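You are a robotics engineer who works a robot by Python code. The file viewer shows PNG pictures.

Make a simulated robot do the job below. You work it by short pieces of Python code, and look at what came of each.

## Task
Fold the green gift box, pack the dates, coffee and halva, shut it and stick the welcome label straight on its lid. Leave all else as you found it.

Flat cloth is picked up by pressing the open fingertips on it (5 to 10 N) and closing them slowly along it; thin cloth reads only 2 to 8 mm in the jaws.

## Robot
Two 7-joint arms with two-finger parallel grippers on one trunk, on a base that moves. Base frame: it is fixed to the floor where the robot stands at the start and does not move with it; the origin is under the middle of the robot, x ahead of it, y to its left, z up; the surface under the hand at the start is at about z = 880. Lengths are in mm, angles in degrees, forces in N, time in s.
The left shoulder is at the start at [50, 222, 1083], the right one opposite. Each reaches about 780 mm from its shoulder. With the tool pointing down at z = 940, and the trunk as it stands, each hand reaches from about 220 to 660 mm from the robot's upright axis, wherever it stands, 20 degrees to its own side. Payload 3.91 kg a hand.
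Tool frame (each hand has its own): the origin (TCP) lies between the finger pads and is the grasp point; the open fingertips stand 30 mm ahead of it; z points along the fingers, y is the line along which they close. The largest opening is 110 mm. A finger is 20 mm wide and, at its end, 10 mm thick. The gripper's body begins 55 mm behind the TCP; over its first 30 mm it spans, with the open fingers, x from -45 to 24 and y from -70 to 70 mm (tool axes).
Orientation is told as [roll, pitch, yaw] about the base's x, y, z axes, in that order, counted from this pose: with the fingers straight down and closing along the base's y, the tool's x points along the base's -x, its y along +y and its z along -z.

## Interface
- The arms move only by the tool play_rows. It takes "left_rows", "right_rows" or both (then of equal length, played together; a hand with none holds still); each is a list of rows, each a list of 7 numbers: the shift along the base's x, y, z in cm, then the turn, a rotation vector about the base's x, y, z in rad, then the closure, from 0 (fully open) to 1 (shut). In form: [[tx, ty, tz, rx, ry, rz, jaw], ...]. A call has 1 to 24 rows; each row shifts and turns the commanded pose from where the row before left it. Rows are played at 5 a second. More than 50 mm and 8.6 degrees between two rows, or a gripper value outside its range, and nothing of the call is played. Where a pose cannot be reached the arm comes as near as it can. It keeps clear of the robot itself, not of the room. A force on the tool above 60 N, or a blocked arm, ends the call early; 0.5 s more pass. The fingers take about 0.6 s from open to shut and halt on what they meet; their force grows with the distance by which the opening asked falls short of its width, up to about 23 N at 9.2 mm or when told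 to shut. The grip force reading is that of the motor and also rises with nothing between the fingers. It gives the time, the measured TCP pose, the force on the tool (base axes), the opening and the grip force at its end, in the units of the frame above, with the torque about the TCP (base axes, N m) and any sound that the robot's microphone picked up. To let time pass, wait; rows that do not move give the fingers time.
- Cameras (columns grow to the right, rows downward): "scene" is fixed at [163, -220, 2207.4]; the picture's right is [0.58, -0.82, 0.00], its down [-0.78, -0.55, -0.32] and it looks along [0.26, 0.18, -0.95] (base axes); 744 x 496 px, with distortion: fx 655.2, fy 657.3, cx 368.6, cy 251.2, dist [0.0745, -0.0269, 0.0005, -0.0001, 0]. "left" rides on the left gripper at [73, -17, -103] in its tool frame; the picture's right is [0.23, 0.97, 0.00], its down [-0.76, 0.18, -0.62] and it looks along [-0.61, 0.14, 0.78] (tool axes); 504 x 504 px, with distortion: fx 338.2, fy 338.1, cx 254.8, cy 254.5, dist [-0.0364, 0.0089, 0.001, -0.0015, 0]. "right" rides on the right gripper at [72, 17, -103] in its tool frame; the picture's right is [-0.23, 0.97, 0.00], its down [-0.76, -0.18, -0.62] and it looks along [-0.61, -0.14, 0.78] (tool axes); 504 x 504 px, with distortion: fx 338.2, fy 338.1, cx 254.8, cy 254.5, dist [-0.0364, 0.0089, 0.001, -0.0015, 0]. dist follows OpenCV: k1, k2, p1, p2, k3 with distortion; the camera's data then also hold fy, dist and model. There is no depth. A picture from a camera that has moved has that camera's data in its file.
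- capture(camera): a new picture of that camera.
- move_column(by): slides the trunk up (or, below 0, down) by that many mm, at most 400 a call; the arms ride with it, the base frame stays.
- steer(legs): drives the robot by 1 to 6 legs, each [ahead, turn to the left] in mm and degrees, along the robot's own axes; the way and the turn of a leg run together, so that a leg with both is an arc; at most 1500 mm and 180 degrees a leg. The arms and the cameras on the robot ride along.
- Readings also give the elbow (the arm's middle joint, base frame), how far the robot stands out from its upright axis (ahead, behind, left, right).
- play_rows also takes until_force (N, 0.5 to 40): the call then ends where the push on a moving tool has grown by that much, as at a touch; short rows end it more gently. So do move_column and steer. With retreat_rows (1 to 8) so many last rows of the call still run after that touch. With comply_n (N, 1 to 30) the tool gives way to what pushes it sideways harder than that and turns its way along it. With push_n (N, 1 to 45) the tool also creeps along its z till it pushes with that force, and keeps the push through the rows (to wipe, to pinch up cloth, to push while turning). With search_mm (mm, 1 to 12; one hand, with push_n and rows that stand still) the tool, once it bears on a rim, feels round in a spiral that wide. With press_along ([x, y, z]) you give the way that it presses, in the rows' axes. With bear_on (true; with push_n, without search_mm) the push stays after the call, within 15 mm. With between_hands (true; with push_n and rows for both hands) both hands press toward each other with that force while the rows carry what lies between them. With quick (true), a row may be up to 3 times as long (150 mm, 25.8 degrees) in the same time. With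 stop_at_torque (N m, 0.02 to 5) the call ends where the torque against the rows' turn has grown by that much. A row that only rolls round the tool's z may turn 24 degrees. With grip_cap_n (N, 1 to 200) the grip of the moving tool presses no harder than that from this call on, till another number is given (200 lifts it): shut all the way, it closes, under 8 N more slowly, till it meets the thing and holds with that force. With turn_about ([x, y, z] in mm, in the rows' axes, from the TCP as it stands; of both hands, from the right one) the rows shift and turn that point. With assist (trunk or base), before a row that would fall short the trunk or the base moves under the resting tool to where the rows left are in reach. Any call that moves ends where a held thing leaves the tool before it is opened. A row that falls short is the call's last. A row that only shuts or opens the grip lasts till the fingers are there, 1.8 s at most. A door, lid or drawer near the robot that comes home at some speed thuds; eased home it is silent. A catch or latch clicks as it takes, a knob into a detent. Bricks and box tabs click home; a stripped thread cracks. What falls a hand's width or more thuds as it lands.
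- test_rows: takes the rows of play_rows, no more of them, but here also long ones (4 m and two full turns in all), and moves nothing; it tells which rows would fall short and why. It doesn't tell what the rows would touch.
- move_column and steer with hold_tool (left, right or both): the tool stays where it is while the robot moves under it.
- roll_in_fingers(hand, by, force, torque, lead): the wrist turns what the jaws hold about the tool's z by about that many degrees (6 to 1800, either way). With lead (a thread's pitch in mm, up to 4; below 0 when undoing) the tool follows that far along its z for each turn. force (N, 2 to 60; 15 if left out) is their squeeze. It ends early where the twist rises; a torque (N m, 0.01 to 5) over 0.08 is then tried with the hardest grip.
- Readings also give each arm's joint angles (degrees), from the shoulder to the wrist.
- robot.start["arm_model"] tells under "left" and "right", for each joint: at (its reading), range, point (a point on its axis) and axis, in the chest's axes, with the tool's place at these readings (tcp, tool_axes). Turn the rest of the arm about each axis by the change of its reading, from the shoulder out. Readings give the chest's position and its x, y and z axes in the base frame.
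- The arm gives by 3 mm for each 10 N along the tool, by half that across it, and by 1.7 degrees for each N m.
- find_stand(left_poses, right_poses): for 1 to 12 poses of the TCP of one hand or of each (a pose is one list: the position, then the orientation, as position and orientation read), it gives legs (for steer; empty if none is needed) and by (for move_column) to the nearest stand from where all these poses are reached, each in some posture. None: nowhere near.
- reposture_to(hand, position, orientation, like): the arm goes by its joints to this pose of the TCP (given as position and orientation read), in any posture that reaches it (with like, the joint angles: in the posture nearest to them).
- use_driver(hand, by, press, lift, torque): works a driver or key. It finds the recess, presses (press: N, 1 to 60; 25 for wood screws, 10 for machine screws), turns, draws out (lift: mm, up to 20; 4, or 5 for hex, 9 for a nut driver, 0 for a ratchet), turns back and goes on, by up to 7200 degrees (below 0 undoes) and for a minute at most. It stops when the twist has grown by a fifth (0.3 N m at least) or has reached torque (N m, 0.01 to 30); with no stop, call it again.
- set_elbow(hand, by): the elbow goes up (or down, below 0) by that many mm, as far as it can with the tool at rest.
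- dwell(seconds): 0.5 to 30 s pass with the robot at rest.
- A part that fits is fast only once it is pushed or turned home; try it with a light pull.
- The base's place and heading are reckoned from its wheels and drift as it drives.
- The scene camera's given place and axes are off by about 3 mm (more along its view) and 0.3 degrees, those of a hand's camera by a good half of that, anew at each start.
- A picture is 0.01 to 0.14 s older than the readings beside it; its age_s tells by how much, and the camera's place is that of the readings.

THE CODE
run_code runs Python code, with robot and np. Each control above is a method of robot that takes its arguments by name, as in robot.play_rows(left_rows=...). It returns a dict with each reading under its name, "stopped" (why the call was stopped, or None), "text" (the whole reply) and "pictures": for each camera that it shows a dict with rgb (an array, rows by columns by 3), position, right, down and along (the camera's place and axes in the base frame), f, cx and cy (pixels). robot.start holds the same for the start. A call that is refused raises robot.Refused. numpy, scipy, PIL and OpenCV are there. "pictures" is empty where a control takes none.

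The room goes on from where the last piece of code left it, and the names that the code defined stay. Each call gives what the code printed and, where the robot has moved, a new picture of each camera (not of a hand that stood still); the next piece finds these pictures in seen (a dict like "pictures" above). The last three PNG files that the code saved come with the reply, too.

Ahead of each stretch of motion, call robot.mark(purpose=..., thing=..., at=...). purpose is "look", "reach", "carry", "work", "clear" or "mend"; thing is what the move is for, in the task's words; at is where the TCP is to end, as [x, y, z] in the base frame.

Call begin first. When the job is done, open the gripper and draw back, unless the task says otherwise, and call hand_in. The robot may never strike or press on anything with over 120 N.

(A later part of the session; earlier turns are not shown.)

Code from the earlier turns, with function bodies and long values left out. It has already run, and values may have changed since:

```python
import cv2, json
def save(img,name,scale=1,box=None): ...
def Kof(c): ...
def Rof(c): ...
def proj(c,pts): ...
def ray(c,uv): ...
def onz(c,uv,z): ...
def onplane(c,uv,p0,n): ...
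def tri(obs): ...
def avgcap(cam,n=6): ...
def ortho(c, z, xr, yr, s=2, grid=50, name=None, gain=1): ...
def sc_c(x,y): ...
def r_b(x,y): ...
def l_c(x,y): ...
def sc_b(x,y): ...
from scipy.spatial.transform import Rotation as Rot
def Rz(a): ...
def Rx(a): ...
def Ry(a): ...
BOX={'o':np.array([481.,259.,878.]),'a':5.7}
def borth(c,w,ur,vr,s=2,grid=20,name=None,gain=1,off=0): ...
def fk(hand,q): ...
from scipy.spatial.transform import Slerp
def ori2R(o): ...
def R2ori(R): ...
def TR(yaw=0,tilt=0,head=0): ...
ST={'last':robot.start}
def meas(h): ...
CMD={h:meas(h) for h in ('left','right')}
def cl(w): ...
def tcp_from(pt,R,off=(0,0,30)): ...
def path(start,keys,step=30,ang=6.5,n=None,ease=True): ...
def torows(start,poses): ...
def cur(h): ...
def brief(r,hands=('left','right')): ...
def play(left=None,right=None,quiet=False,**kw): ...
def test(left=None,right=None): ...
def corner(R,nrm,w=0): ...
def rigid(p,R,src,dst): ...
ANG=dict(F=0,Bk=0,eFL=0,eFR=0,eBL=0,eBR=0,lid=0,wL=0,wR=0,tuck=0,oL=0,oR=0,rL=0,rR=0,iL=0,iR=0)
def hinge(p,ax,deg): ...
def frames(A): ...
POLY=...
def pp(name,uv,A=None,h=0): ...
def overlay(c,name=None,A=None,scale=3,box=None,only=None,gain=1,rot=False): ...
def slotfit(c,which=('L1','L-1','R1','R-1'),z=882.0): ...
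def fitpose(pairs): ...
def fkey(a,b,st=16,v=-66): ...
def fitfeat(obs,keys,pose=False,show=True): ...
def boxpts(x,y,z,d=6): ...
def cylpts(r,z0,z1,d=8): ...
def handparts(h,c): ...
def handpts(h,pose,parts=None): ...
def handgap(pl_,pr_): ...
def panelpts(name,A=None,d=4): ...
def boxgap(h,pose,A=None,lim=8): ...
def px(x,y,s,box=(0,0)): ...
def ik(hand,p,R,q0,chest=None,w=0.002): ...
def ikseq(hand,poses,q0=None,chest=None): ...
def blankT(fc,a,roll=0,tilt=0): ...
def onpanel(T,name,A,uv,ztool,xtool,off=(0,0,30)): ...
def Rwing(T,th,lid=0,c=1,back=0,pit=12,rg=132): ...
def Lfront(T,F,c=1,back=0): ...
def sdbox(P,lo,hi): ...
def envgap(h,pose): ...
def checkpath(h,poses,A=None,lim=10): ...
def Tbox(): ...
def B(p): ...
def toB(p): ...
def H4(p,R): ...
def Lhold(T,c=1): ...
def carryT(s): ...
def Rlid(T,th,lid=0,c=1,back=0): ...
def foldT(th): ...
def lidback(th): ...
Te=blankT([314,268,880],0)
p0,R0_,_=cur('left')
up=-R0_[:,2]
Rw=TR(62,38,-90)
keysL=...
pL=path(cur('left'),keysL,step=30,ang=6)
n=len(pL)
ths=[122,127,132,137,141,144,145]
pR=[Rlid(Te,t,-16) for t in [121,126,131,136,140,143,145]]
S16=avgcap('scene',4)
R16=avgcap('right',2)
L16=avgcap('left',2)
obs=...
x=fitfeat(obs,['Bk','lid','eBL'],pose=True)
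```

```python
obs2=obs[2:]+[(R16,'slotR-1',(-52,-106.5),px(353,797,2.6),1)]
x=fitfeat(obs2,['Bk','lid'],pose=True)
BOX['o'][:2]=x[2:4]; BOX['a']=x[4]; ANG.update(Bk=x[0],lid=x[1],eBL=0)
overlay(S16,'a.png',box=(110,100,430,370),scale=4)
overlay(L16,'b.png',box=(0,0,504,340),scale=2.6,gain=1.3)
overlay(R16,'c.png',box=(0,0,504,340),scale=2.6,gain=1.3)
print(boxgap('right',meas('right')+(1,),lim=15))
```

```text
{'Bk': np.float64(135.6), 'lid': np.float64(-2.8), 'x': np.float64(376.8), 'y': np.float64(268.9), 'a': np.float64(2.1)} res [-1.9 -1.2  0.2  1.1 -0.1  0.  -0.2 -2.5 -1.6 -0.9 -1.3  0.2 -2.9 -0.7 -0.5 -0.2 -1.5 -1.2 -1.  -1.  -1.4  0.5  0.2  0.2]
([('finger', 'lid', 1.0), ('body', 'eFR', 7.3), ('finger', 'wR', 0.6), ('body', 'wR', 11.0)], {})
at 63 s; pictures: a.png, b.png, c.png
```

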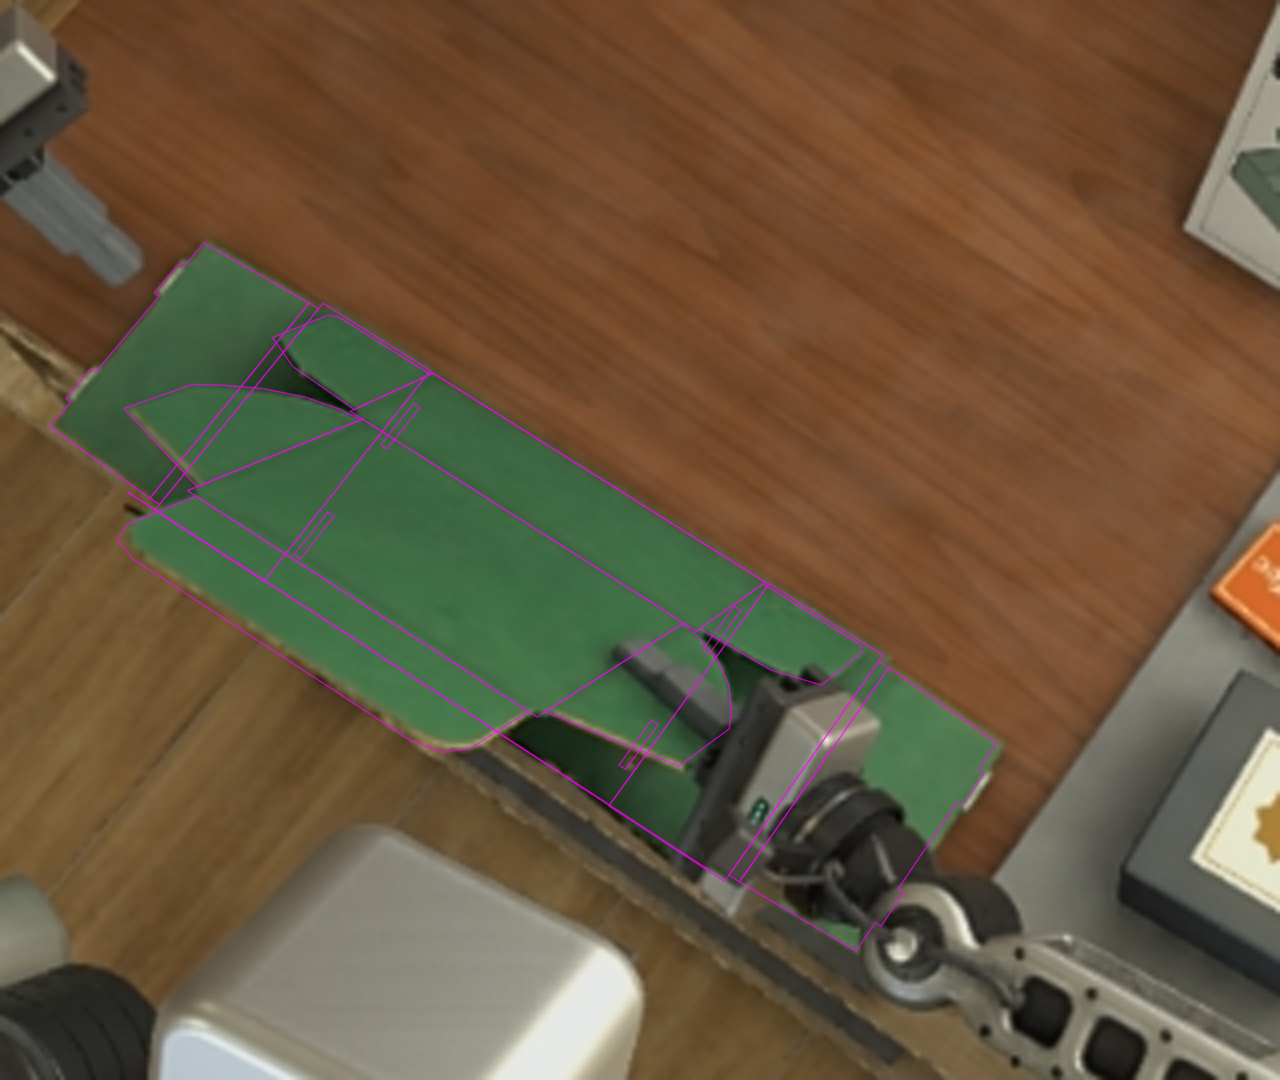

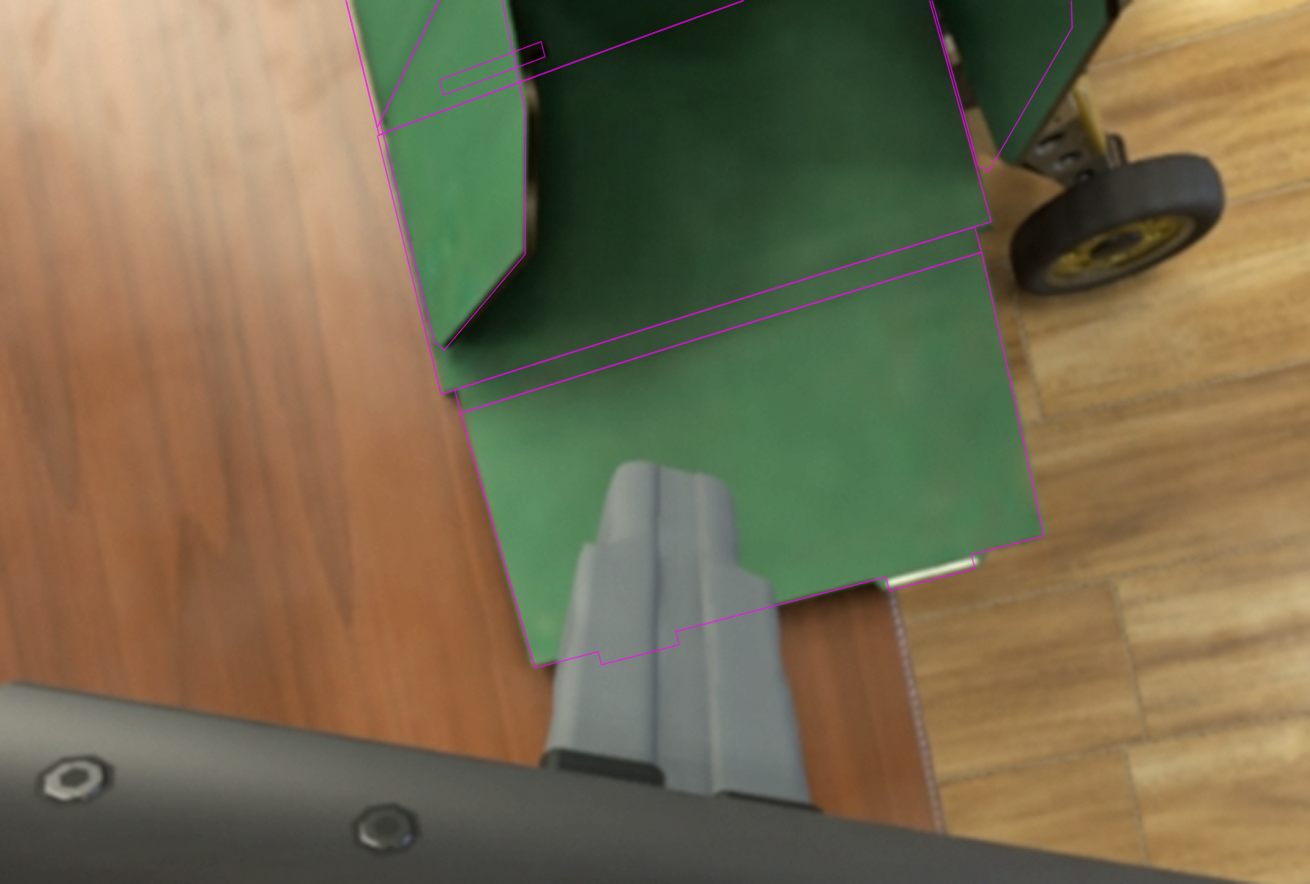

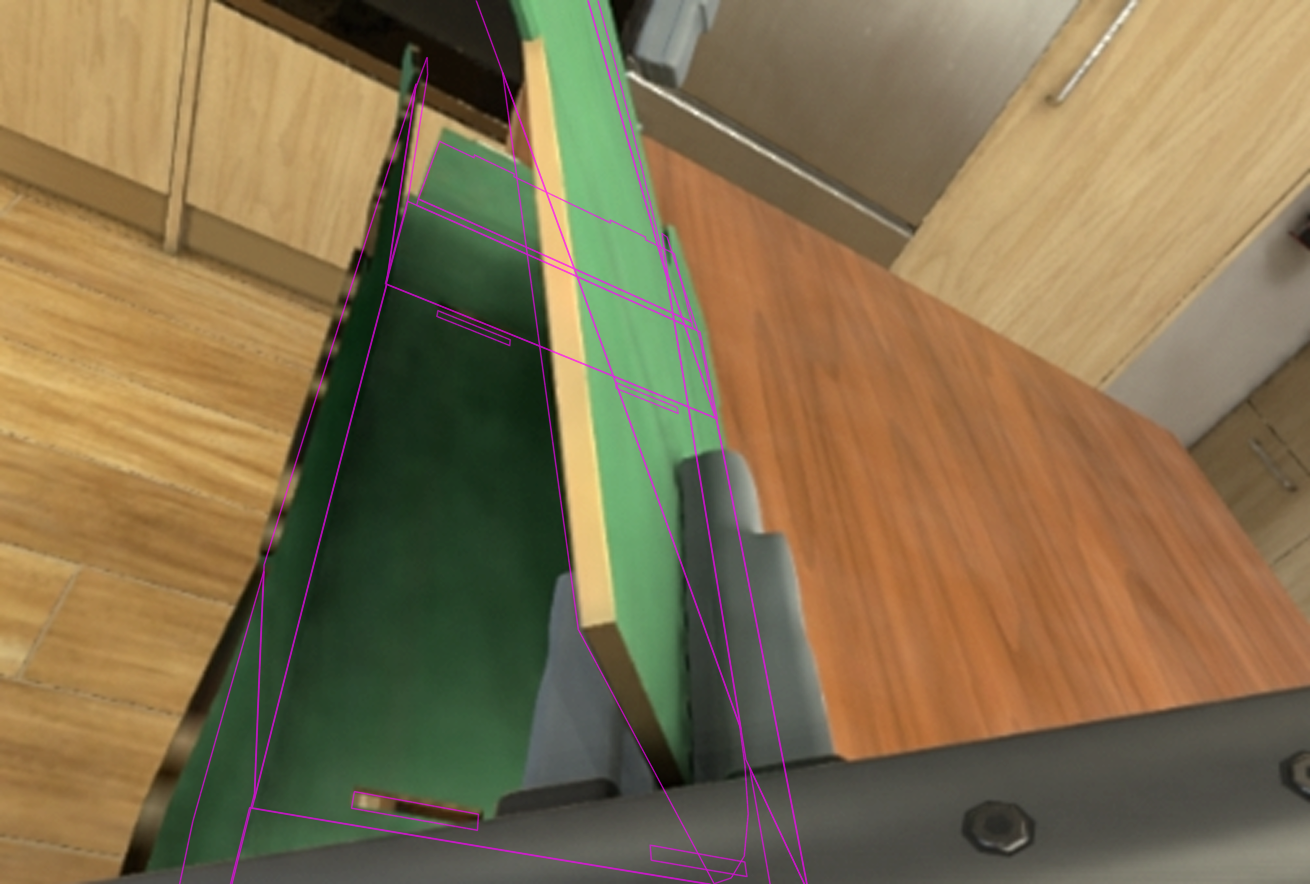

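```python
p0,R0_,_=cur('right')
robot.mark(purpose='work',thing='back wall of the gift box',at=[float(x) for x in p0+[2,0,-7]])
r=play(right=[(p0+np.array([2,0,-7])*s,R0_,1) for s in(.35,.7,1)])
r=robot.dwell(seconds=10); ST['last']=r; brief(r,('right',))
S17=avgcap('scene',4); L17=avgcap('left',2); R17=avgcap('right',2)
ANG.update(Bk=141,lid=-8)
overlay(L17,'b.png',box=(0,0,504,340),scale=2.6,gain=1.3)
overlay(S17,'a.png',box=(110,100,430,370),scale=4)
```

```text
t 63.6 stopped: None
  right tcp [357.5 141.  976.2] ori [77.7, 48.2, -16.7] tipB [-19.  -97.8  91.9] F [-2.6, -2.7, 12.5] T [0.54, -0.53, 0.29] w 3.8 g 22.5 err [-1.8  0.4  8.4]
     q [88.9, 24.1, -104.5, 116.3, -31.1, -11.5, -105.9] elb [328.4, -323.6, 1071.8]
  >> right joints allow a turn about the tool's z of: [360.0, -130.0]
  chest [-1.6, -0.7, 1081.3]
t 73.7 stopped: None
  right tcp [357.3 141.9 976.2] ori [77.5, 48.2, -16.6] tipB [-19.3 -96.9  91.9] F [-3.5, -1.0, 11.3] T [0.28, -0.48, 0.1] w 3.9 g 22.8 err [-2.   1.3  8.4]
     q [88.6, 24.1, -104.4, 116.1, -31.2, -11.1, -105.9] elb [327.6, -328.6, 1068.9]
  chest [-1.4, -0.4, 1081.2]
at 74 s; pictures: scene, right, b.png, a.png
```

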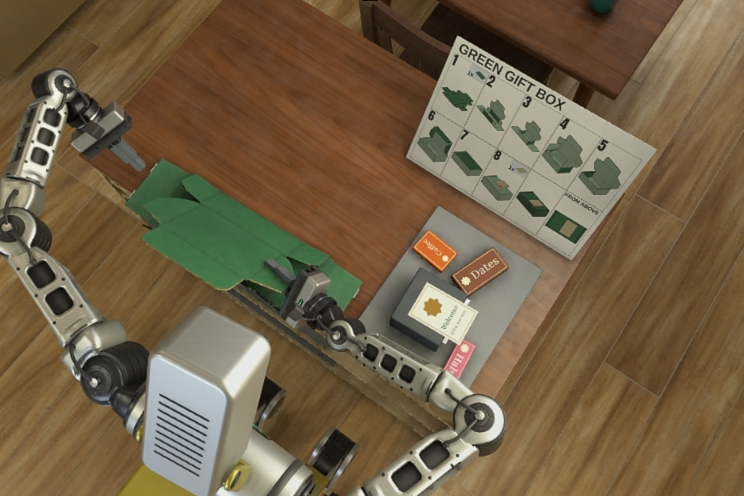

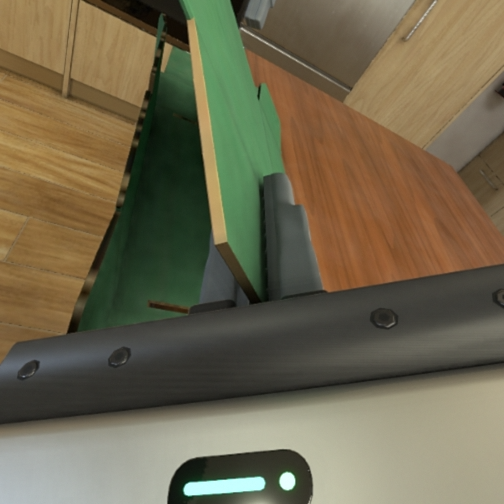

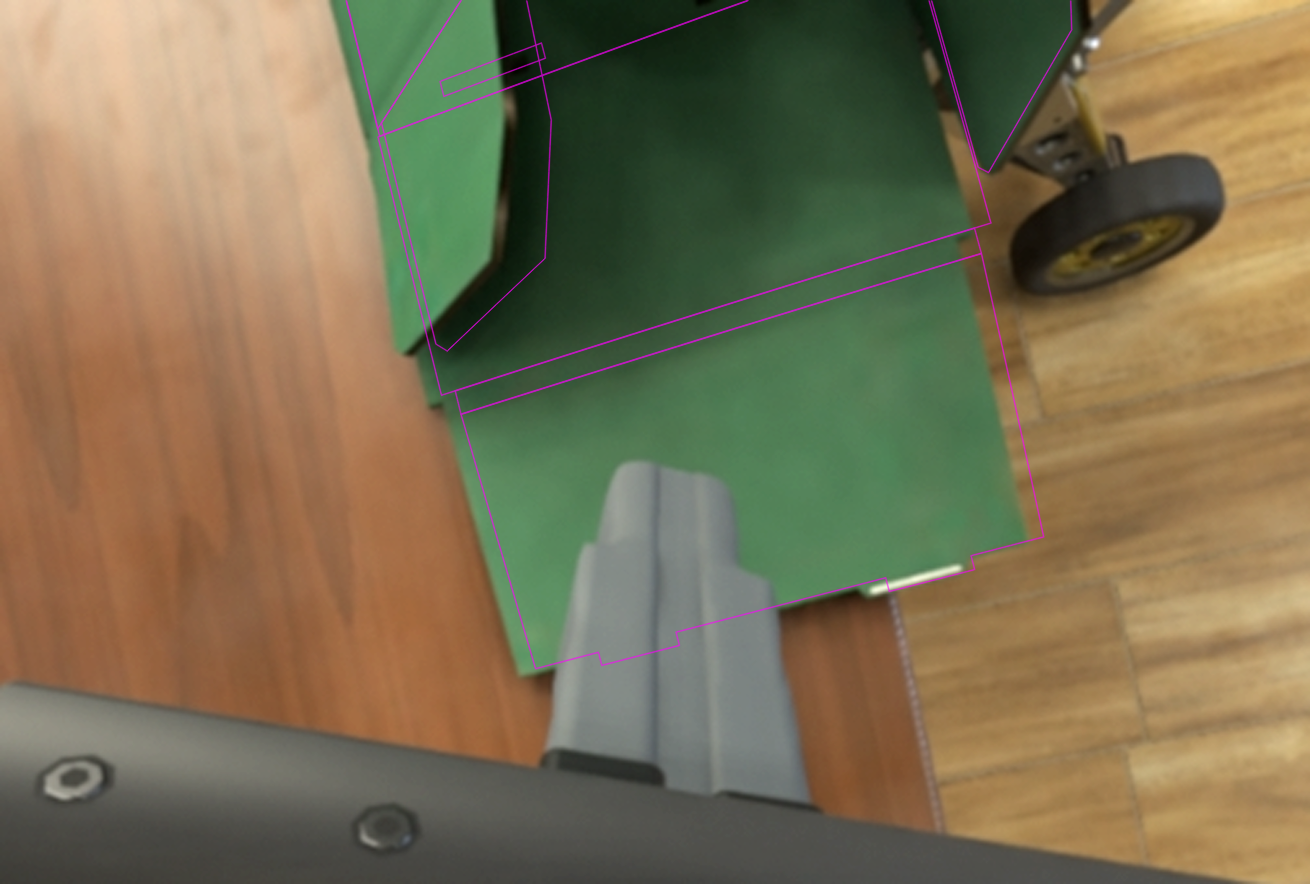

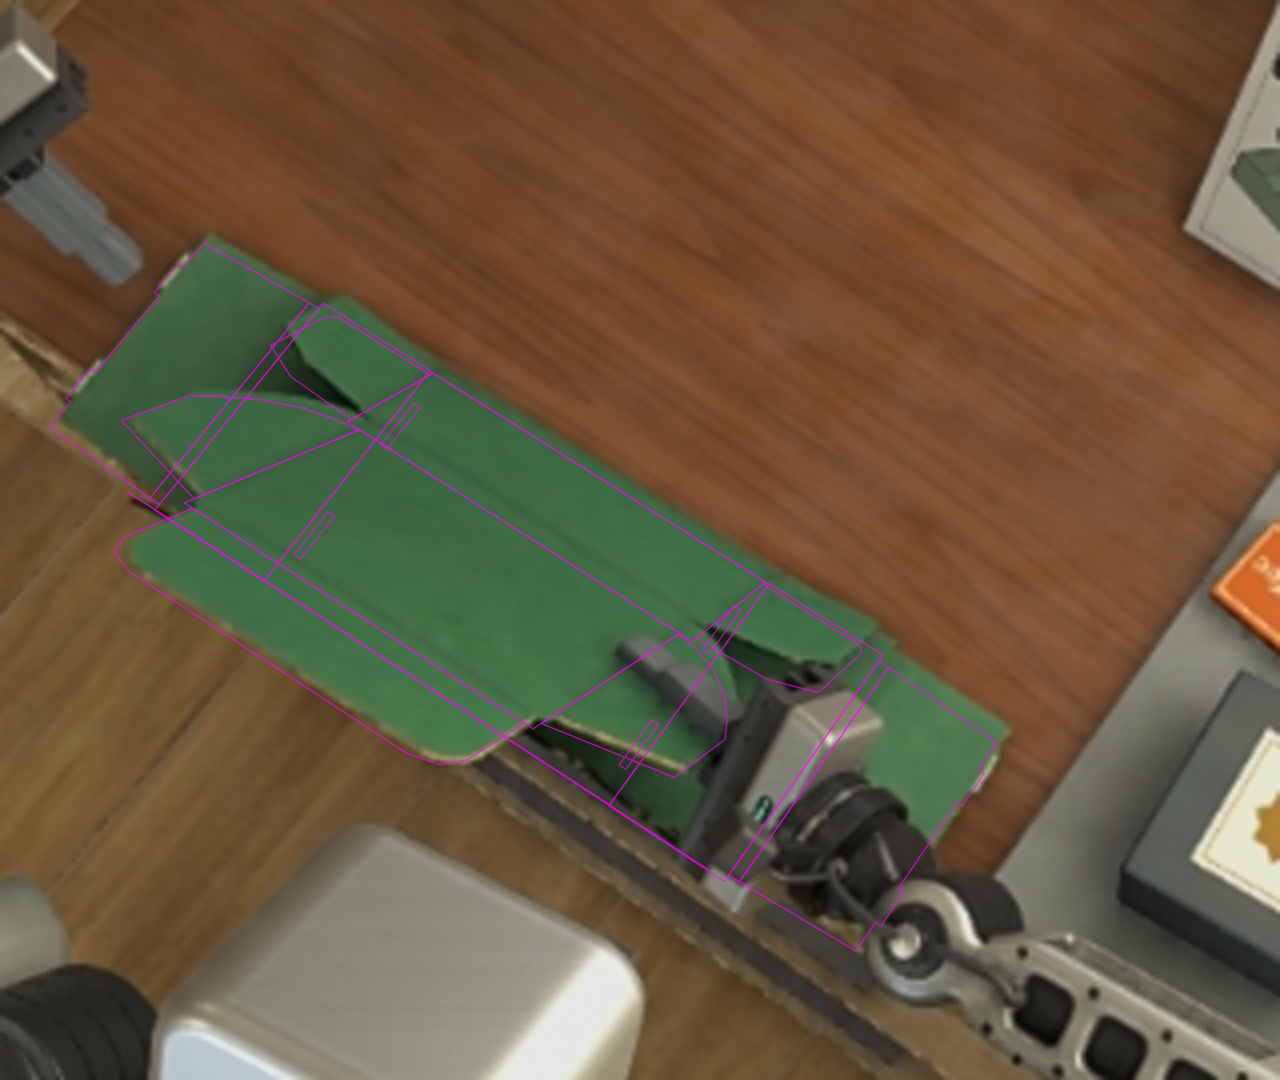

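```python
Te=blankT([313,268.5,880],1.5)
seq=[(140,-13),(133,-9),(125,-6),(117,-3),(109,-1),(101,0),(94,0),(88,0),(85,0)]
pR=[Rlid(Te,t,l) for t,l in seq]
rows=np.array(torows(CMD['right'],pR)); print(np.degrees(np.linalg.norm(rows[:,3:6],axis=1)),np.linalg.norm(rows[:,:3],axis=1)*10)
robot.mark(purpose='work',thing='back wall of the gift box',at=[float(x) for x in pR[-1][0]])
r=play(right=pR)
S18=avgcap('scene',2)
out=[Rlid(Te,85,0,cl(36)),Rlid(Te,85,0,cl(36),6),Rlid(Te,85,0,cl(36),28),Rlid(Te,85,0,cl(36),55),Rlid(Te,85,0,cl(36),74),Rlid(Te,85,0,cl(36),82)]
print(envgap('right',out[-1]))
robot.mark(purpose='clear',thing="lid's wing of the gift box",at=[float(x) for x in out[-1][0]])
r=play(right=out)
S18=avgcap('scene',4); L18=avgcap('left',2); R18=avgcap('right',2)
BOX['o'][:2]=[385,270]; BOX['a']=1.5; ANG.update(Bk=82,lid=0,F=81,eFL=-8,eFR=-8,eBL=-8,eBR=-8)
overlay(S18,'a.png',box=(110,100,430,370),scale=4)
overlay(L18,'b.png',box=(0,0,504,340),scale=2.6,gain=1.3)
overlay(R18,'c.png',box=(0,0,504,340),scale=2.6,gain=1.2)
```

```text
[2.5 3.  5.  5.  6.  7.  7.  6.  3. ] [14.9 12.3 15.9 15.9 17.1 18.2 16.9 14.5  7.3]
t 75.9 stopped: None
  right tcp [ 472.9  145.5 1021.2] ori [-23.4, 77.0, -111.4] tipB [ 91.3 -97.5 135. ] F [-0.6, -0.9, -0.2] T [-0.13, 0.0, 0.04] w 2.7 g 23.1 err [-0.2  0.3  1.6]
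     q [94.0, 16.8, -100.1, 81.8, -4.5, 28.0, -80.2] elb [339.8, -289.3, 1098.8]
  >> right joints allow a turn about the tool's z of: [290.0, -130.0]
  chest [-0.5, -0.2, 1084.6]
{'stand': 55, 'table': 119, 'tray': 103, 'card': 247}
t 77.8 stopped: None
  right tcp [ 477.    63.8 1037.3] ori [-23.2, 77.1, -111.2] tipB [  92.4 -179.3  151.1] F [-0.4, -0.2, -0.4] T [0.01, 0.0, -0.01] w 35.4 g 0.0 err [ 0.3 -1.3  0.7]
     q [97.2, 29.9, -101.4, 88.7, -3.3, 34.5, -81.1] elb [317.5, -354.2, 1113.8]
  >> right joints allow a turn about the tool's z of: [290.0, -130.0]
  chest [-0.5, -0.2, 1085.0]
at 78 s; pictures: scene, right, a.png, b.png, c.png
```

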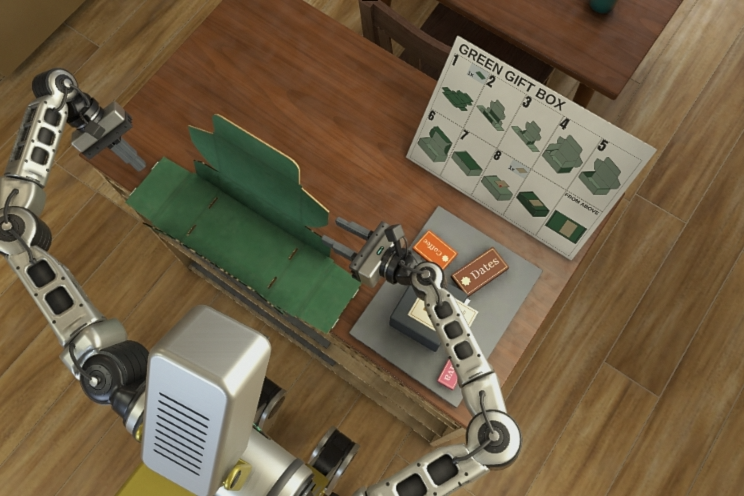

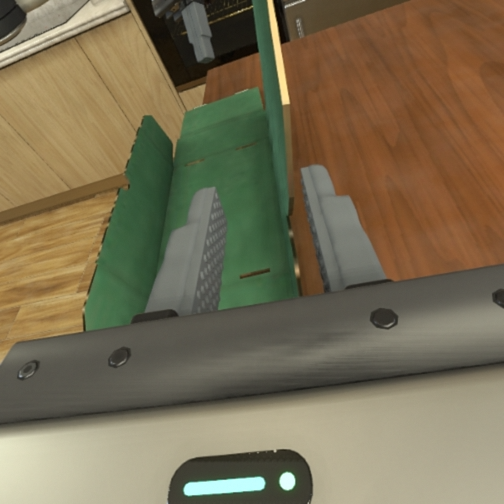

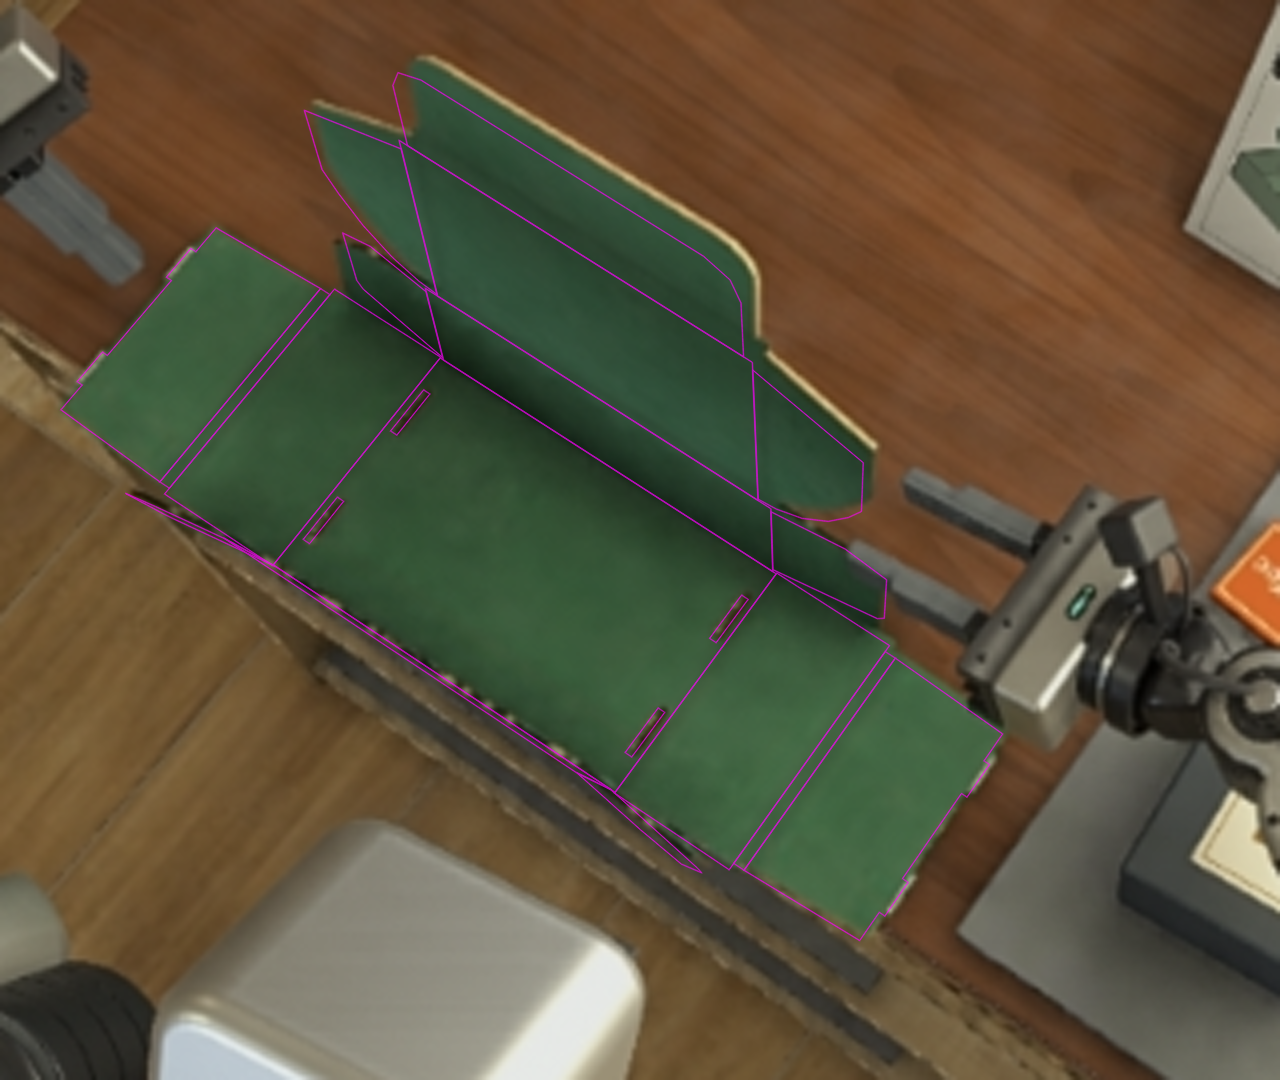

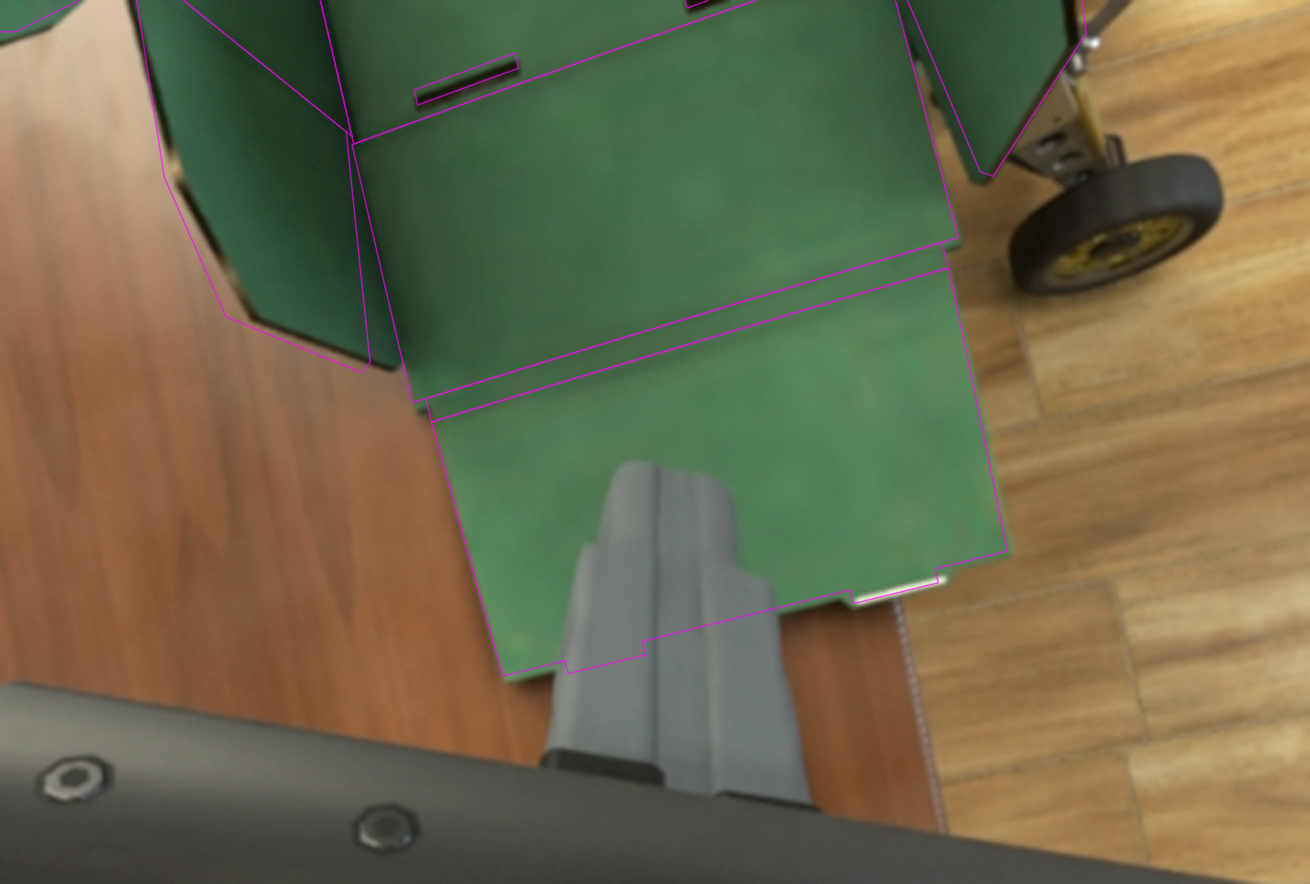

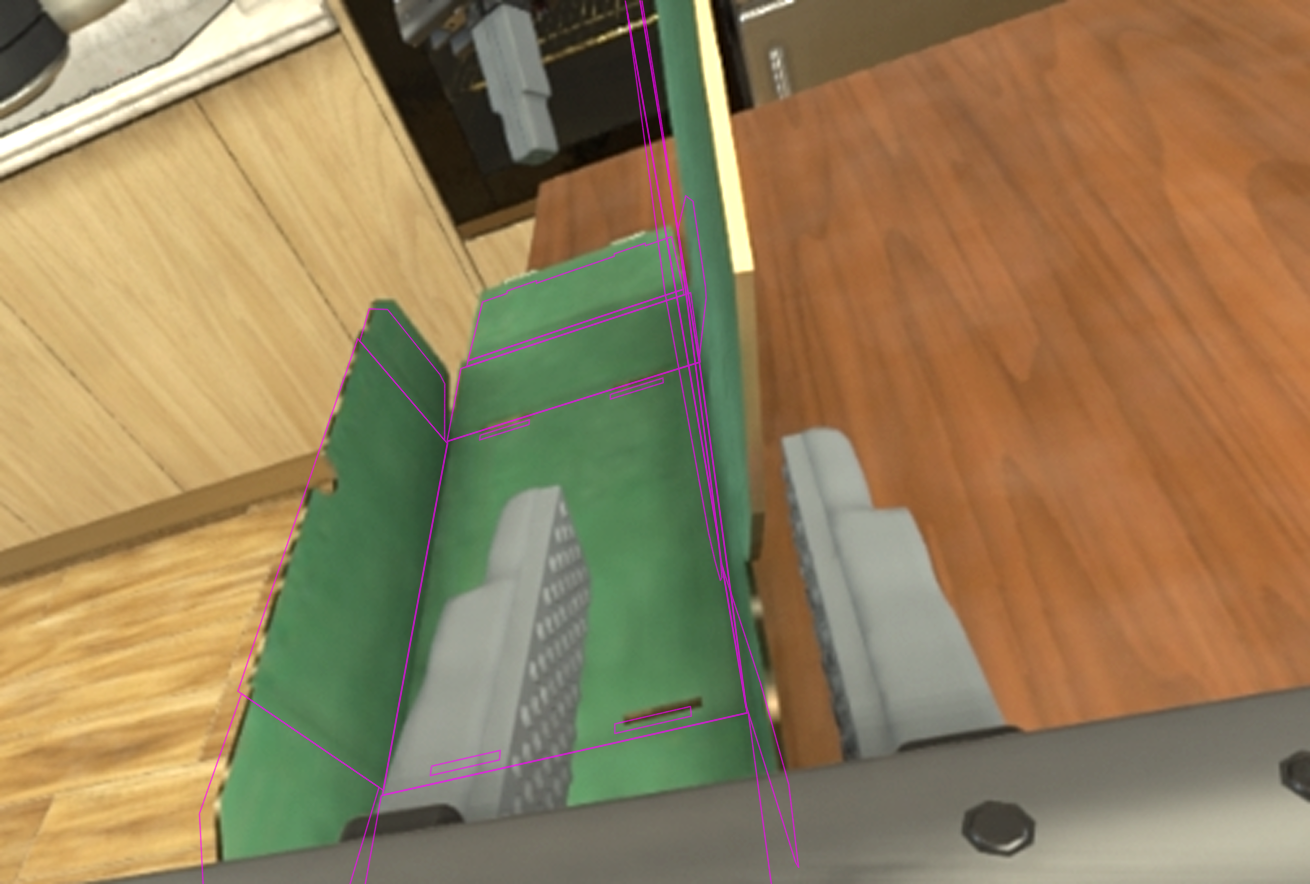

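```python
CMD['right']=meas('right'); CMD['left']=meas('left')
BOX['o'][:2]=[385,270.5]; ANG.update(Bk=81,lid=-1.5,F=82,eFL=-5,eFR=-4,eBL=-1,eBR=-2)
a=BOX['a']
def TB(yaw,tilt=0,head=0): return TR(yaw+BOX['a'],tilt,head+BOX['a'])
def KP(tip,R,c=1,st=None):
    k=(tcp_from(B(tip),R),R,c); return k+(st,) if st else k
Rh=TB(90,12,90)
keysR=[KP([45,-182,150],TB(90,66,90),cl(45)),KP([8,-135,118],TB(90,40,90),cl(65)),KP([4,-62,62],TB(90,16,90),cl(75)),KP([4,-45,8],Rh,cl(75),22)]
pR=path(cur('right'),keysR,step=32,ang=7.5)
checkpath('right',pR,lim=14)
test(right=pR)
q=ikseq('right',pR[::2]+[pR[-1]])
holdR=KP([4,-45,4],Rh,cl(75))
def sweep_pose(name,A,R,s_c,wtip,c=1):
    "shut fingers touching the outer face of an ear; tip near distance s_c from its hinge, at height wtip"
    sgn=1 if name.endswith('L') else -1; us=-1 if name[1]=='F' else 1
    M=Tbox()@frames(A)[name]; nrm=-M[:3,2]
    pt=M[:3,:3]@np.array([us*(72+wtip),sgn*(110.5+s_c),-1.2])+M[:3,3]
    pose=(tcp_from(pt,R),R,c)
    F=handpts('left',pose,['finger'])['finger']; Fl=(F-M[:3,3])@M[:3,:3]
    cnt=np.array(POLY[name],np.float32).reshape(-1,1,2)
    ins=np.array([cv2.pointPolygonTest(cnt,(float(x),float(y)),True)>-1.5 for x,y in Fl[:,:2]])
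    d=(Fl[ins,2].max()+1.2) if ins.any() else 10
    n2=nrm.copy(); n2[2]=0; n2/=np.linalg.norm(n2)
    return (pose[0]+n2*d/(n2@nrm),R,c)
def earB_L(al):
    s=np.clip(al/135,0,1)
    return TB(np.interp(s,[0,.35,1],[62,48,5]),np.interp(s,[0,.35,.7,1],[42,36,24,16]),np.interp(s,[0,.35,.7,1],[-90,-70,-40,-15]))
for al in range(0,140,15):
    A=dict(ANG,eBL=al,Bk=88 if al<100 else 82); k=sweep_pose('eBL',A,earB_L(al),np.interp(al,[0,60,135],[52,50,46]),np.interp(al,[0,90,135],[18,16,14]))
    print(al,toB(k[0]+k[1][:,2]*30),boxgap('left',k,A,14),handgap(k,holdR))
```

```text
0 [('finger', 'wR', 13.9)]
13 [('finger', 'wR', 13.5)]
14 [('finger', 'wR', 12.7)]
15 [('finger', 'wR', 12.6)]
16 [('finger', 'wR', 13.0)]
17 [('finger', 'wR', 13.8)]
33 [('finger', 'base', 13.0)]
34 [('finger', 'base', 5.5)]
right 35 {'stand': 26, 'table': 6, 'tray': 80, 'card': 249}
Traceback (most recent call last):
  File "code42", line 12, in <module>
    test(right=pR)
    ~~~~^^^^^^^^^^
  File "code7", line 64, in test
    r=robot.test_rows(**args); print(r['text']); return r
Refused: the rows must be a list of 1 to 24 entries
at 78 s; pictures: none, as the robot has not moved
```

```python
Rh=TB(0,6,0); cH=cl(60)
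sl=Slerp([0,1],Rot.from_matrix([cur('right')[1],Rh]))([0.15,0.5,0.88]).as_matrix()
keysR=[KP([48,-186,150],sl[0],cl(45)),KP([10,-140,122],sl[1],cl(55)),KP([2,-70,62],sl[2],cH),KP([2,-62,8],Rh,cH,22)]
pR=path(cur('right'),keysR,step=32,ang=7.8)
checkpath('right',pR,lim=14)
test(right=pR[:24])
q=ikseq('right',pR[::2]+[pR[-1]])
holdR=KP([2,-62,4],Rh,cH)
def sweep_pose(name,A,R,s_c,wtip,c=1):
    "shut fingers touching the outer face of an ear; tip near distance s_c from its hinge, at height wtip"
    sgn=1 if name.endswith('L') else -1; us=-1 if name[1]=='F' else 1
    M=Tbox()@frames(A)[name]; nrm=-M[:3,2]
    pt=M[:3,:3]@np.array([us*(72+wtip),sgn*(110.5+s_c),-1.2])+M[:3,3]
    pose=(tcp_from(pt,R),R,c)
    F=handpts('left',pose,['finger'])['finger']; Fl=(F-M[:3,3])@M[:3,:3]
    cnt=np.array(POLY[name],np.float32).reshape(-1,1,2)
    ins=np.array([cv2.pointPolygonTest(cnt,(float(x),float(y)),True)>-1.5 for x,y in Fl[:,:2]])
    d=(Fl[ins,2].max()+1.2) if ins.any() else 10
    n2=nrm.copy(); n2[2]=0; n2/=np.linalg.norm(n2)
    return (pose[0]+n2*d/(n2@nrm),R,c)
def earB_L(al):
    s=np.clip(al/135,0,1)
    return TB(np.interp(s,[0,.35,1],[62,48,5]),np.interp(s,[0,.35,.7,1],[42,36,24,16]),np.interp(s,[0,.35,.7,1],[-90,-70,-40,-15]))
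for al in range(0,140,15):
    A=dict(ANG,eBL=al,Bk=88 if al<100 else 82); k=sweep_pose('eBL',A,earB_L(al),np.interp(al,[0,60,135],[50,48,44]),np.interp(al,[0,90,135],[18,16,14]))
    print(al,toB(k[0]+k[1][:,2]*30),boxgap('left',k,A,14),handgap(k,holdR))
```

```text
0 [('finger', 'wR', 13.5)]
7 [('body', 'wR', 6.9)]
8 [('body', 'wR', 1.7)]
9 [('body', 'wR', 5.5)]
10 [('body', 'lid', 12.8), ('body', 'wR', 11.8)]
17 [('finger', 'base', 6.2), ('finger', 'oR', 12.4)]
right 18 {'stand': 62, 'table': 7, 'tray': 110, 'card': 254}
right hand would fall short: row 16, 17, 18 (row 16: joint 2 at its end (1 is at the shoulder); short by 3.0 mm and 1.0 degrees; no clear posture reaches the last pose from here; it does with the tool turned by [10.0, 11.0, 1.0] degrees about the base axes; with assist the robot looks for a place from which the rows are in reach)
[  99.   30. -103.   89.   -5.   36.  -81.] err 0.0 elb [ 314. -354. 1122.] wr [ 483. -122. 1085.]
[ 105.   28. -106.   90.  -11.   44.  -83.] err 0.0 elb [ 312. -347. 1151.] wr [ 477. -113. 1115.]
[ 110.   23. -108.   88.  -17.   50.  -85.] err 0.0 elb [ 316. -321. 1176.] wr [ 474.  -82. 1140.]
[ 114.   15. -109.   83.  -22.   55.  -87.] err 0.0 elb [ 320. -279. 1197.] wr [ 468.  -34. 1160.]
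[ 117.    5. -110.   78.  -27.   60.  -91.] err 0.0 elb [ 319. -232. 1213.] wr [ 456.   19. 1174.]
[ 119.   -5. -112.   70.  -32.   65.  -95.] err 0.0 elb [ 311. -177. 1220.] wr [ 439.   79. 1180.]
[ 120.  -16. -113.   62.  -37.   69. -100.] err 0.0 elb [ 297. -120. 1217.] wr [ 416.  139. 1173.]
[ 115.  -23. -108.   58.  -54.   75. -101.] err 0.0 elb [ 295.  -89. 1190.] wr [ 390.  181. 1153.]
[ 96. -23. -90.  60. -89.  88. -97.] err 6.3 elb [ 314.  -88. 1111.] wr [ 368.  196. 1115.]
[ 94. -23. -90.  61. -92.  88. -97.] err 8.2 elb [ 315.  -88. 1103.] wr [ 364.  197. 1107.]
0 [ 94.  160.5  19.4] ([('finger', 'eBL', 2.4), ('cam', 'wL', 1.8)], {'finger': 10.0}) (172.8, 'finger', 'body')
15 [ 77.8 163.1  19.5] ([('finger', 'eBL', 2.3), ('finger', 'oL', 10.1)], {'finger': 10.0}) (165.2, 'cam', 'body')
30 [ 61.9 160.9  19.6] ([('finger', 'eBL', 2.4), ('body', 'wL', 8.0), ('finger', 'oL', 10.2)], {'finger': 11.0}) (155.4, 'cam', 'body')
45 [ 47.9 154.4  19.6] ([('finger', 'eBL', 2.3), ('body', 'wL', 8.8), ('finger', 'oL', 10.9)], {'finger': 12.0}) (141.6, 'cam', 'body')
60 [ 38.2 147.   19.6] ([('finger', 'eBL', 2.2), ('body', 'wL', 7.0), ('finger', 'oL', 12.3)], {'finger': 13.0}) (122.7, 'cam', 'body')
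75 [ 31.2 138.3  19.4] ([('finger', 'eBL', 2.6), ('body', 'wL', 4.4), ('finger', 'oL', 13.6)], {'finger': 14.0}) (107.2, 'cam', 'body')
90 [ 26.2 126.3  19.1] ([('finger', 'eBL', 2.1), ('finger', 'oL', 13.1)], {'finger': 14.0}) (84.3, 'body', 'body')
105 [ 27.1 111.6  22.9] ([('finger', 'eBL', 2.3)], {}) (60.4, 'body', 'body')
120 [ 28.5 100.5  21.6] ([('finger', 'eBL', 2.5)], {}) (42.7, 'body', 'body')
135 [31.9 90.7 20. ] ([('finger', 'eBL', 2.2)], {}) (29.0, 'body', 'body')
at 78 s; pictures: scene
```

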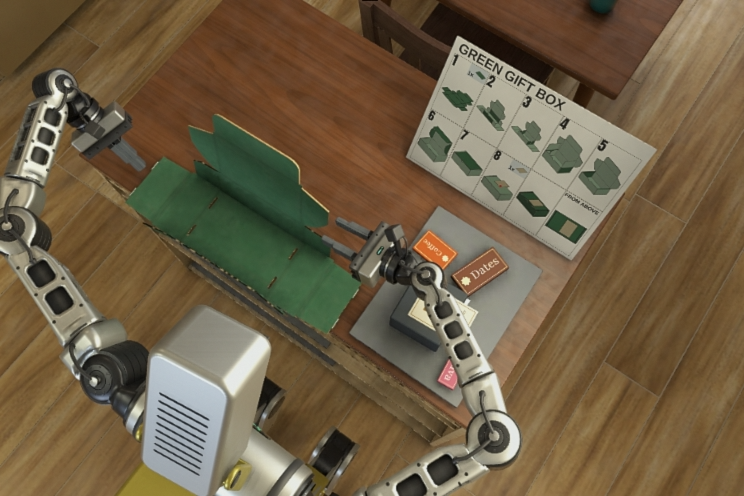

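```python
Rh=TB(-90,24,90); cH=cl(70)
sl=Slerp([0,1],Rot.from_matrix([cur('right')[1],Rh]))([0.1,0.4,0.88]).as_matrix()
keysR=[KP([45,-186,146],sl[0],cl(45)),KP([8,-140,112],sl[1],cl(60)),KP([3,-60,48],sl[2],cH),KP([3,-38,13],Rh,cH,20)]
pR=path(cur('right'),keysR,step=32,ang=7.8)
checkpath('right',pR,lim=14)
test(right=pR[:24])
holdR=KP([3,-38,7],Rh,cH)
def earB_L(al):
    X=[0,45,80,110,135]
    return TB(np.interp(al,X,[48,45,38,20,5]),np.interp(al,X,[47,44,36,25,17]),np.interp(al,X,[-90,-72,-52,-35,-20]))
SW=[]
for al in list(range(-15,140,15)):
    A=dict(ANG,eBL=al,Bk=88 if 0<al<100 else 81); k=sweep_pose('eBL',A,earB_L(al),np.interp(al,[0,60,135],[52,48,44]),np.interp(al,[0,90,135],[20,16,14]))
    SW.append(k); print(al,toB(k[0]+k[1][:,2]*30),boxgap('left',k,A,14),handgap(k,holdR))
test(left=[KP([105,215,45],earB_L(0))]+SW)
q=ikseq('left',[KP([105,215,45],earB_L(0))]+SW[::2])
```

```text
9 [('finger', 'base', 13.3)]
10 [('finger', 'base', 8.3)]
right 11 {'stand': 58, 'table': 9, 'tray': 104, 'card': 264}
every row is in reach
-15 [115.2 153.5  18.7] ([('finger', 'eBL', 2.1)], {'finger': 8.0}) (178.8, 'cam', 'cam')
0 [ 94.4 162.5  20.8] ([('finger', 'eBL', 2.3)], {'finger': 11.0}) (184.8, 'cam', 'cam')
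15 [ 75.4 164.   21.2] ([('finger', 'eBL', 2.7), ('finger', 'oL', 10.7)], {'finger': 11.0}) (181.0, 'cam', 'cam')
30 [ 60.9 161.4  20.9] ([('finger', 'eBL', 2.7), ('finger', 'oL', 10.6)], {'finger': 11.0}) (172.5, 'cam', 'cam')
45 [ 47.3 154.5  20.6] ([('finger', 'eBL', 2.7), ('finger', 'oL', 10.6)], {'finger': 11.0}) (161.0, 'cam', 'cam')
60 [ 38.  146.5  20.2] ([('finger', 'eBL', 2.2), ('finger', 'oL', 11.6)], {'finger': 12.0}) (145.5, 'cam', 'cam')
75 [ 31.  137.5  19.7] ([('finger', 'eBL', 2.3), ('body', 'wL', 11.3), ('finger', 'oL', 12.7)], {'finger': 13.0}) (127.5, 'body', 'cam')
90 [ 26.2 126.1  19.1] ([('finger', 'eBL', 2.9), ('finger', 'oL', 12.2)], {'finger': 13.0}) (103.3, 'body', 'cam')
105 [ 27.4 111.9  23.6] ([('finger', 'eBL', 2.8)], {}) (77.2, 'body', 'cam')
120 [ 29.2 100.   22.3] ([('finger', 'eBL', 2.7)], {}) (57.7, 'body', 'cam')
135 [32.4 90.6 20.5] ([('finger', 'eBL', 2.1)], {}) (41.6, 'body', 'cam')
left hand would fall short: row 1 (row 1: joint 6 at its end (1 is at the shoulder); short by 30.0 mm and 4.0 degrees; another posture of the arm reaches the last pose; with assist the robot looks for a place from which the rows are in reach)
[  91.   49. -109.    8.  -33.  114. -163.] err 15.0 elb [ 260.  433. 1082.] wr [ 464.  637. 1079.]
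[  91.   54. -108.   31.  -31.  101. -154.] err 0.0 elb [ 240.  452. 1083.] wr [ 492.  588. 1049.]
[  96.   71. -107.   56.  -36.   90. -151.] err 0.0 elb [ 166.  496. 1092.] wr [ 435.  593. 1054.]
[  99.   85. -105.   78.  -44.   77. -148.] err 0.0 elb [  95.  517. 1087.] wr [ 377.  570. 1059.]
[ 101.   95. -102.  100.  -61.   66. -141.] err 0.0 elb [  44.  520. 1080.] wr [ 333.  515. 1075.]
[ 103.   93.  -99.  113.  -81.   68. -137.] err 0.0 elb [  52.  520. 1082.] wr [ 329.  442. 1100.]
[ 104.   84. -100.  116.  -91.   77. -142.] err 0.0 elb [  99.  516. 1094.] wr [ 354.  382. 1111.]
at 78 s; pictures: scene
```

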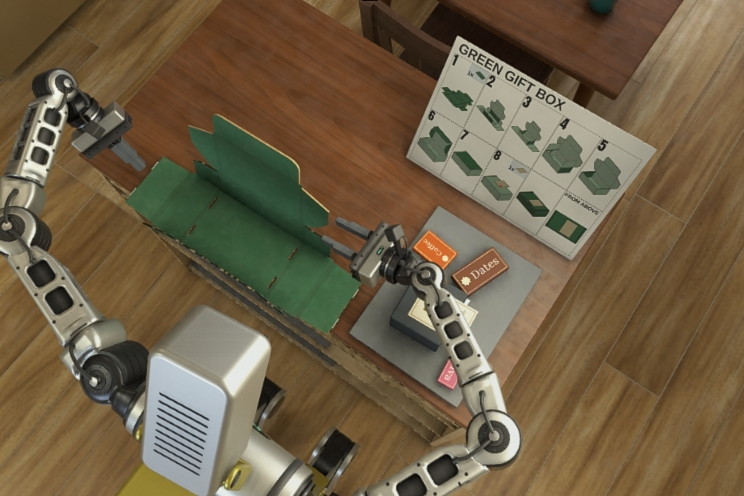

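```python
def earB_L(al):
    X=[0,45,80,110,135]
    return TB(np.interp(al,X,[52,47,38,20,6]),np.interp(al,X,[46,43,36,25,17]),np.interp(al,X,[-76,-68,-52,-35,-20]))
def swB(al):
    A=dict(ANG,eBL=al,Bk=87 if 0<al<100 else 81); return sweep_pose('eBL',A,earB_L(al),np.interp(al,[0,60,135],[51,48,44]),np.interp(al,[0,90,135],[20,16,14])),A
def earF_L(al):
    X=[0,60,135]
    return TB(np.interp(al,X,[38,28,12]),np.interp(al,X,[20,15,10]),np.interp(al,X,[-45,-60,-110]))
def swF(al):
    A=dict(ANG,eFL=al,eBL=74,F=87 if 0<al<100 else 82); return sweep_pose('eFL',A,earF_L(al),np.interp(al,[0,60,135],[52,47,44]),15),A
entry=[KP([55,204,38],earB_L(0)),KP([92,196,24],earB_L(0),1,20),KP([104,176,21],earB_L(0),1,16)]
pE=path(cur('left'),entry,step=28,ang=6)
checkpath('left',pE,lim=9)
keysB=[swB(al)[0]+(19,) for al in (0,22,45,68,90,112,134)]
pB=path(entry[-1],keysB,ang=6)
for al in (0,22,45,68,90,112,134):
    k,A=swB(al); print(al,toB(k[0]+k[1][:,2]*30),boxgap('left',k,A,12)[0],handgap(k,holdR))
loop=[KP([10,103,20],TB(14,17,-35),1,20),KP([-12,130,20],TB(24,18,-45),1,24),KP([-38,178,20],TB(36,20,-45),1,28),KP([-74,200,19],earF_L(0),1,26),KP([-101,184,17],earF_L(0),1,20)]
keysF=[swF(al)[0]+(19,) for al in (-2,22,45,68,90,112,134)]
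pLoop=path(keysB[-1],loop+keysF,ang=6)
checkpath('left',pLoop[3:12],dict(ANG,eBL=74),lim=8)
for al in (-2,22,45,68,90,112,134):
    k,A=swF(al); print(al,toB(k[0]+k[1][:,2]*30),boxgap('left',k,A,12),handgap(k,holdR))
print(len(pE),len(pB),len(pLoop))
test(left=entry+keysB+loop+keysF)
```

```text
left 8 {'stand': 517, 'table': 11, 'tray': 467, 'card': 438}
0 [101.  161.5  20.8] [('finger', 'eBL', 2.2)] (171.7, 'cam', 'cam')
22 [ 69.3 162.8  21.3] [('finger', 'eBL', 2.2), ('finger', 'oL', 11.1)] (166.6, 'cam', 'cam')
45 [ 48.  154.5  21.2] [('finger', 'eBL', 2.2), ('finger', 'oL', 11.5)] (154.5, 'cam', 'cam')
68 [ 34.4 142.1  20.7] [('finger', 'eBL', 2.9)] (136.1, 'body', 'cam')
90 [ 26.5 126.1  19.9] [('finger', 'eBL', 2.8)] (103.0, 'body', 'cam')
112 [ 28.5 104.7  23.1] [('finger', 'eBL', 2.0)] (66.2, 'body', 'cam')
134 [32.1 91.3 20.6] [('finger', 'eBL', 2.3)] (42.9, 'body', 'cam')
6 [('finger', 'eFL', 2.5)]
7 [('finger', 'eFL', 0.4)]
8 [('finger', 'eFL', 0.8)]
left 9 {'stand': 439, 'table': 16, 'tray': 395, 'card': 465}
-2 [-93.3 161.9  15.7] ([('finger', 'eFL', 2.0)], {}) (157.7, 'body', 'cam')
22 [-69.1 163.1  17.3] ([('finger', 'eFL', 2.4)], {}) (143.7, 'body', 'cam')
45 [-49.  154.9  18.2] ([('finger', 'eFL', 2.0)], {}) (126.1, 'body', 'cam')
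68 [-34.5 140.2  18.7] ([('finger', 'eFL', 2.2)], {}) (106.0, 'body', 'cam')
90 [-27.  125.9  18.9] ([('finger', 'eFL', 2.0)], {}) (88.8, 'body', 'cam')
112 [-26.8 108.9  22.3] ([('finger', 'eFL', 2.0)], {}) (69.5, 'body', 'cam')
134 [-31.6  91.6  21. ] ([('finger', 'eFL', 2.4)], {}) (50.3, 'body', 'cam')
8 16 18
every row is in reach
at 78 s; pictures: scene
```

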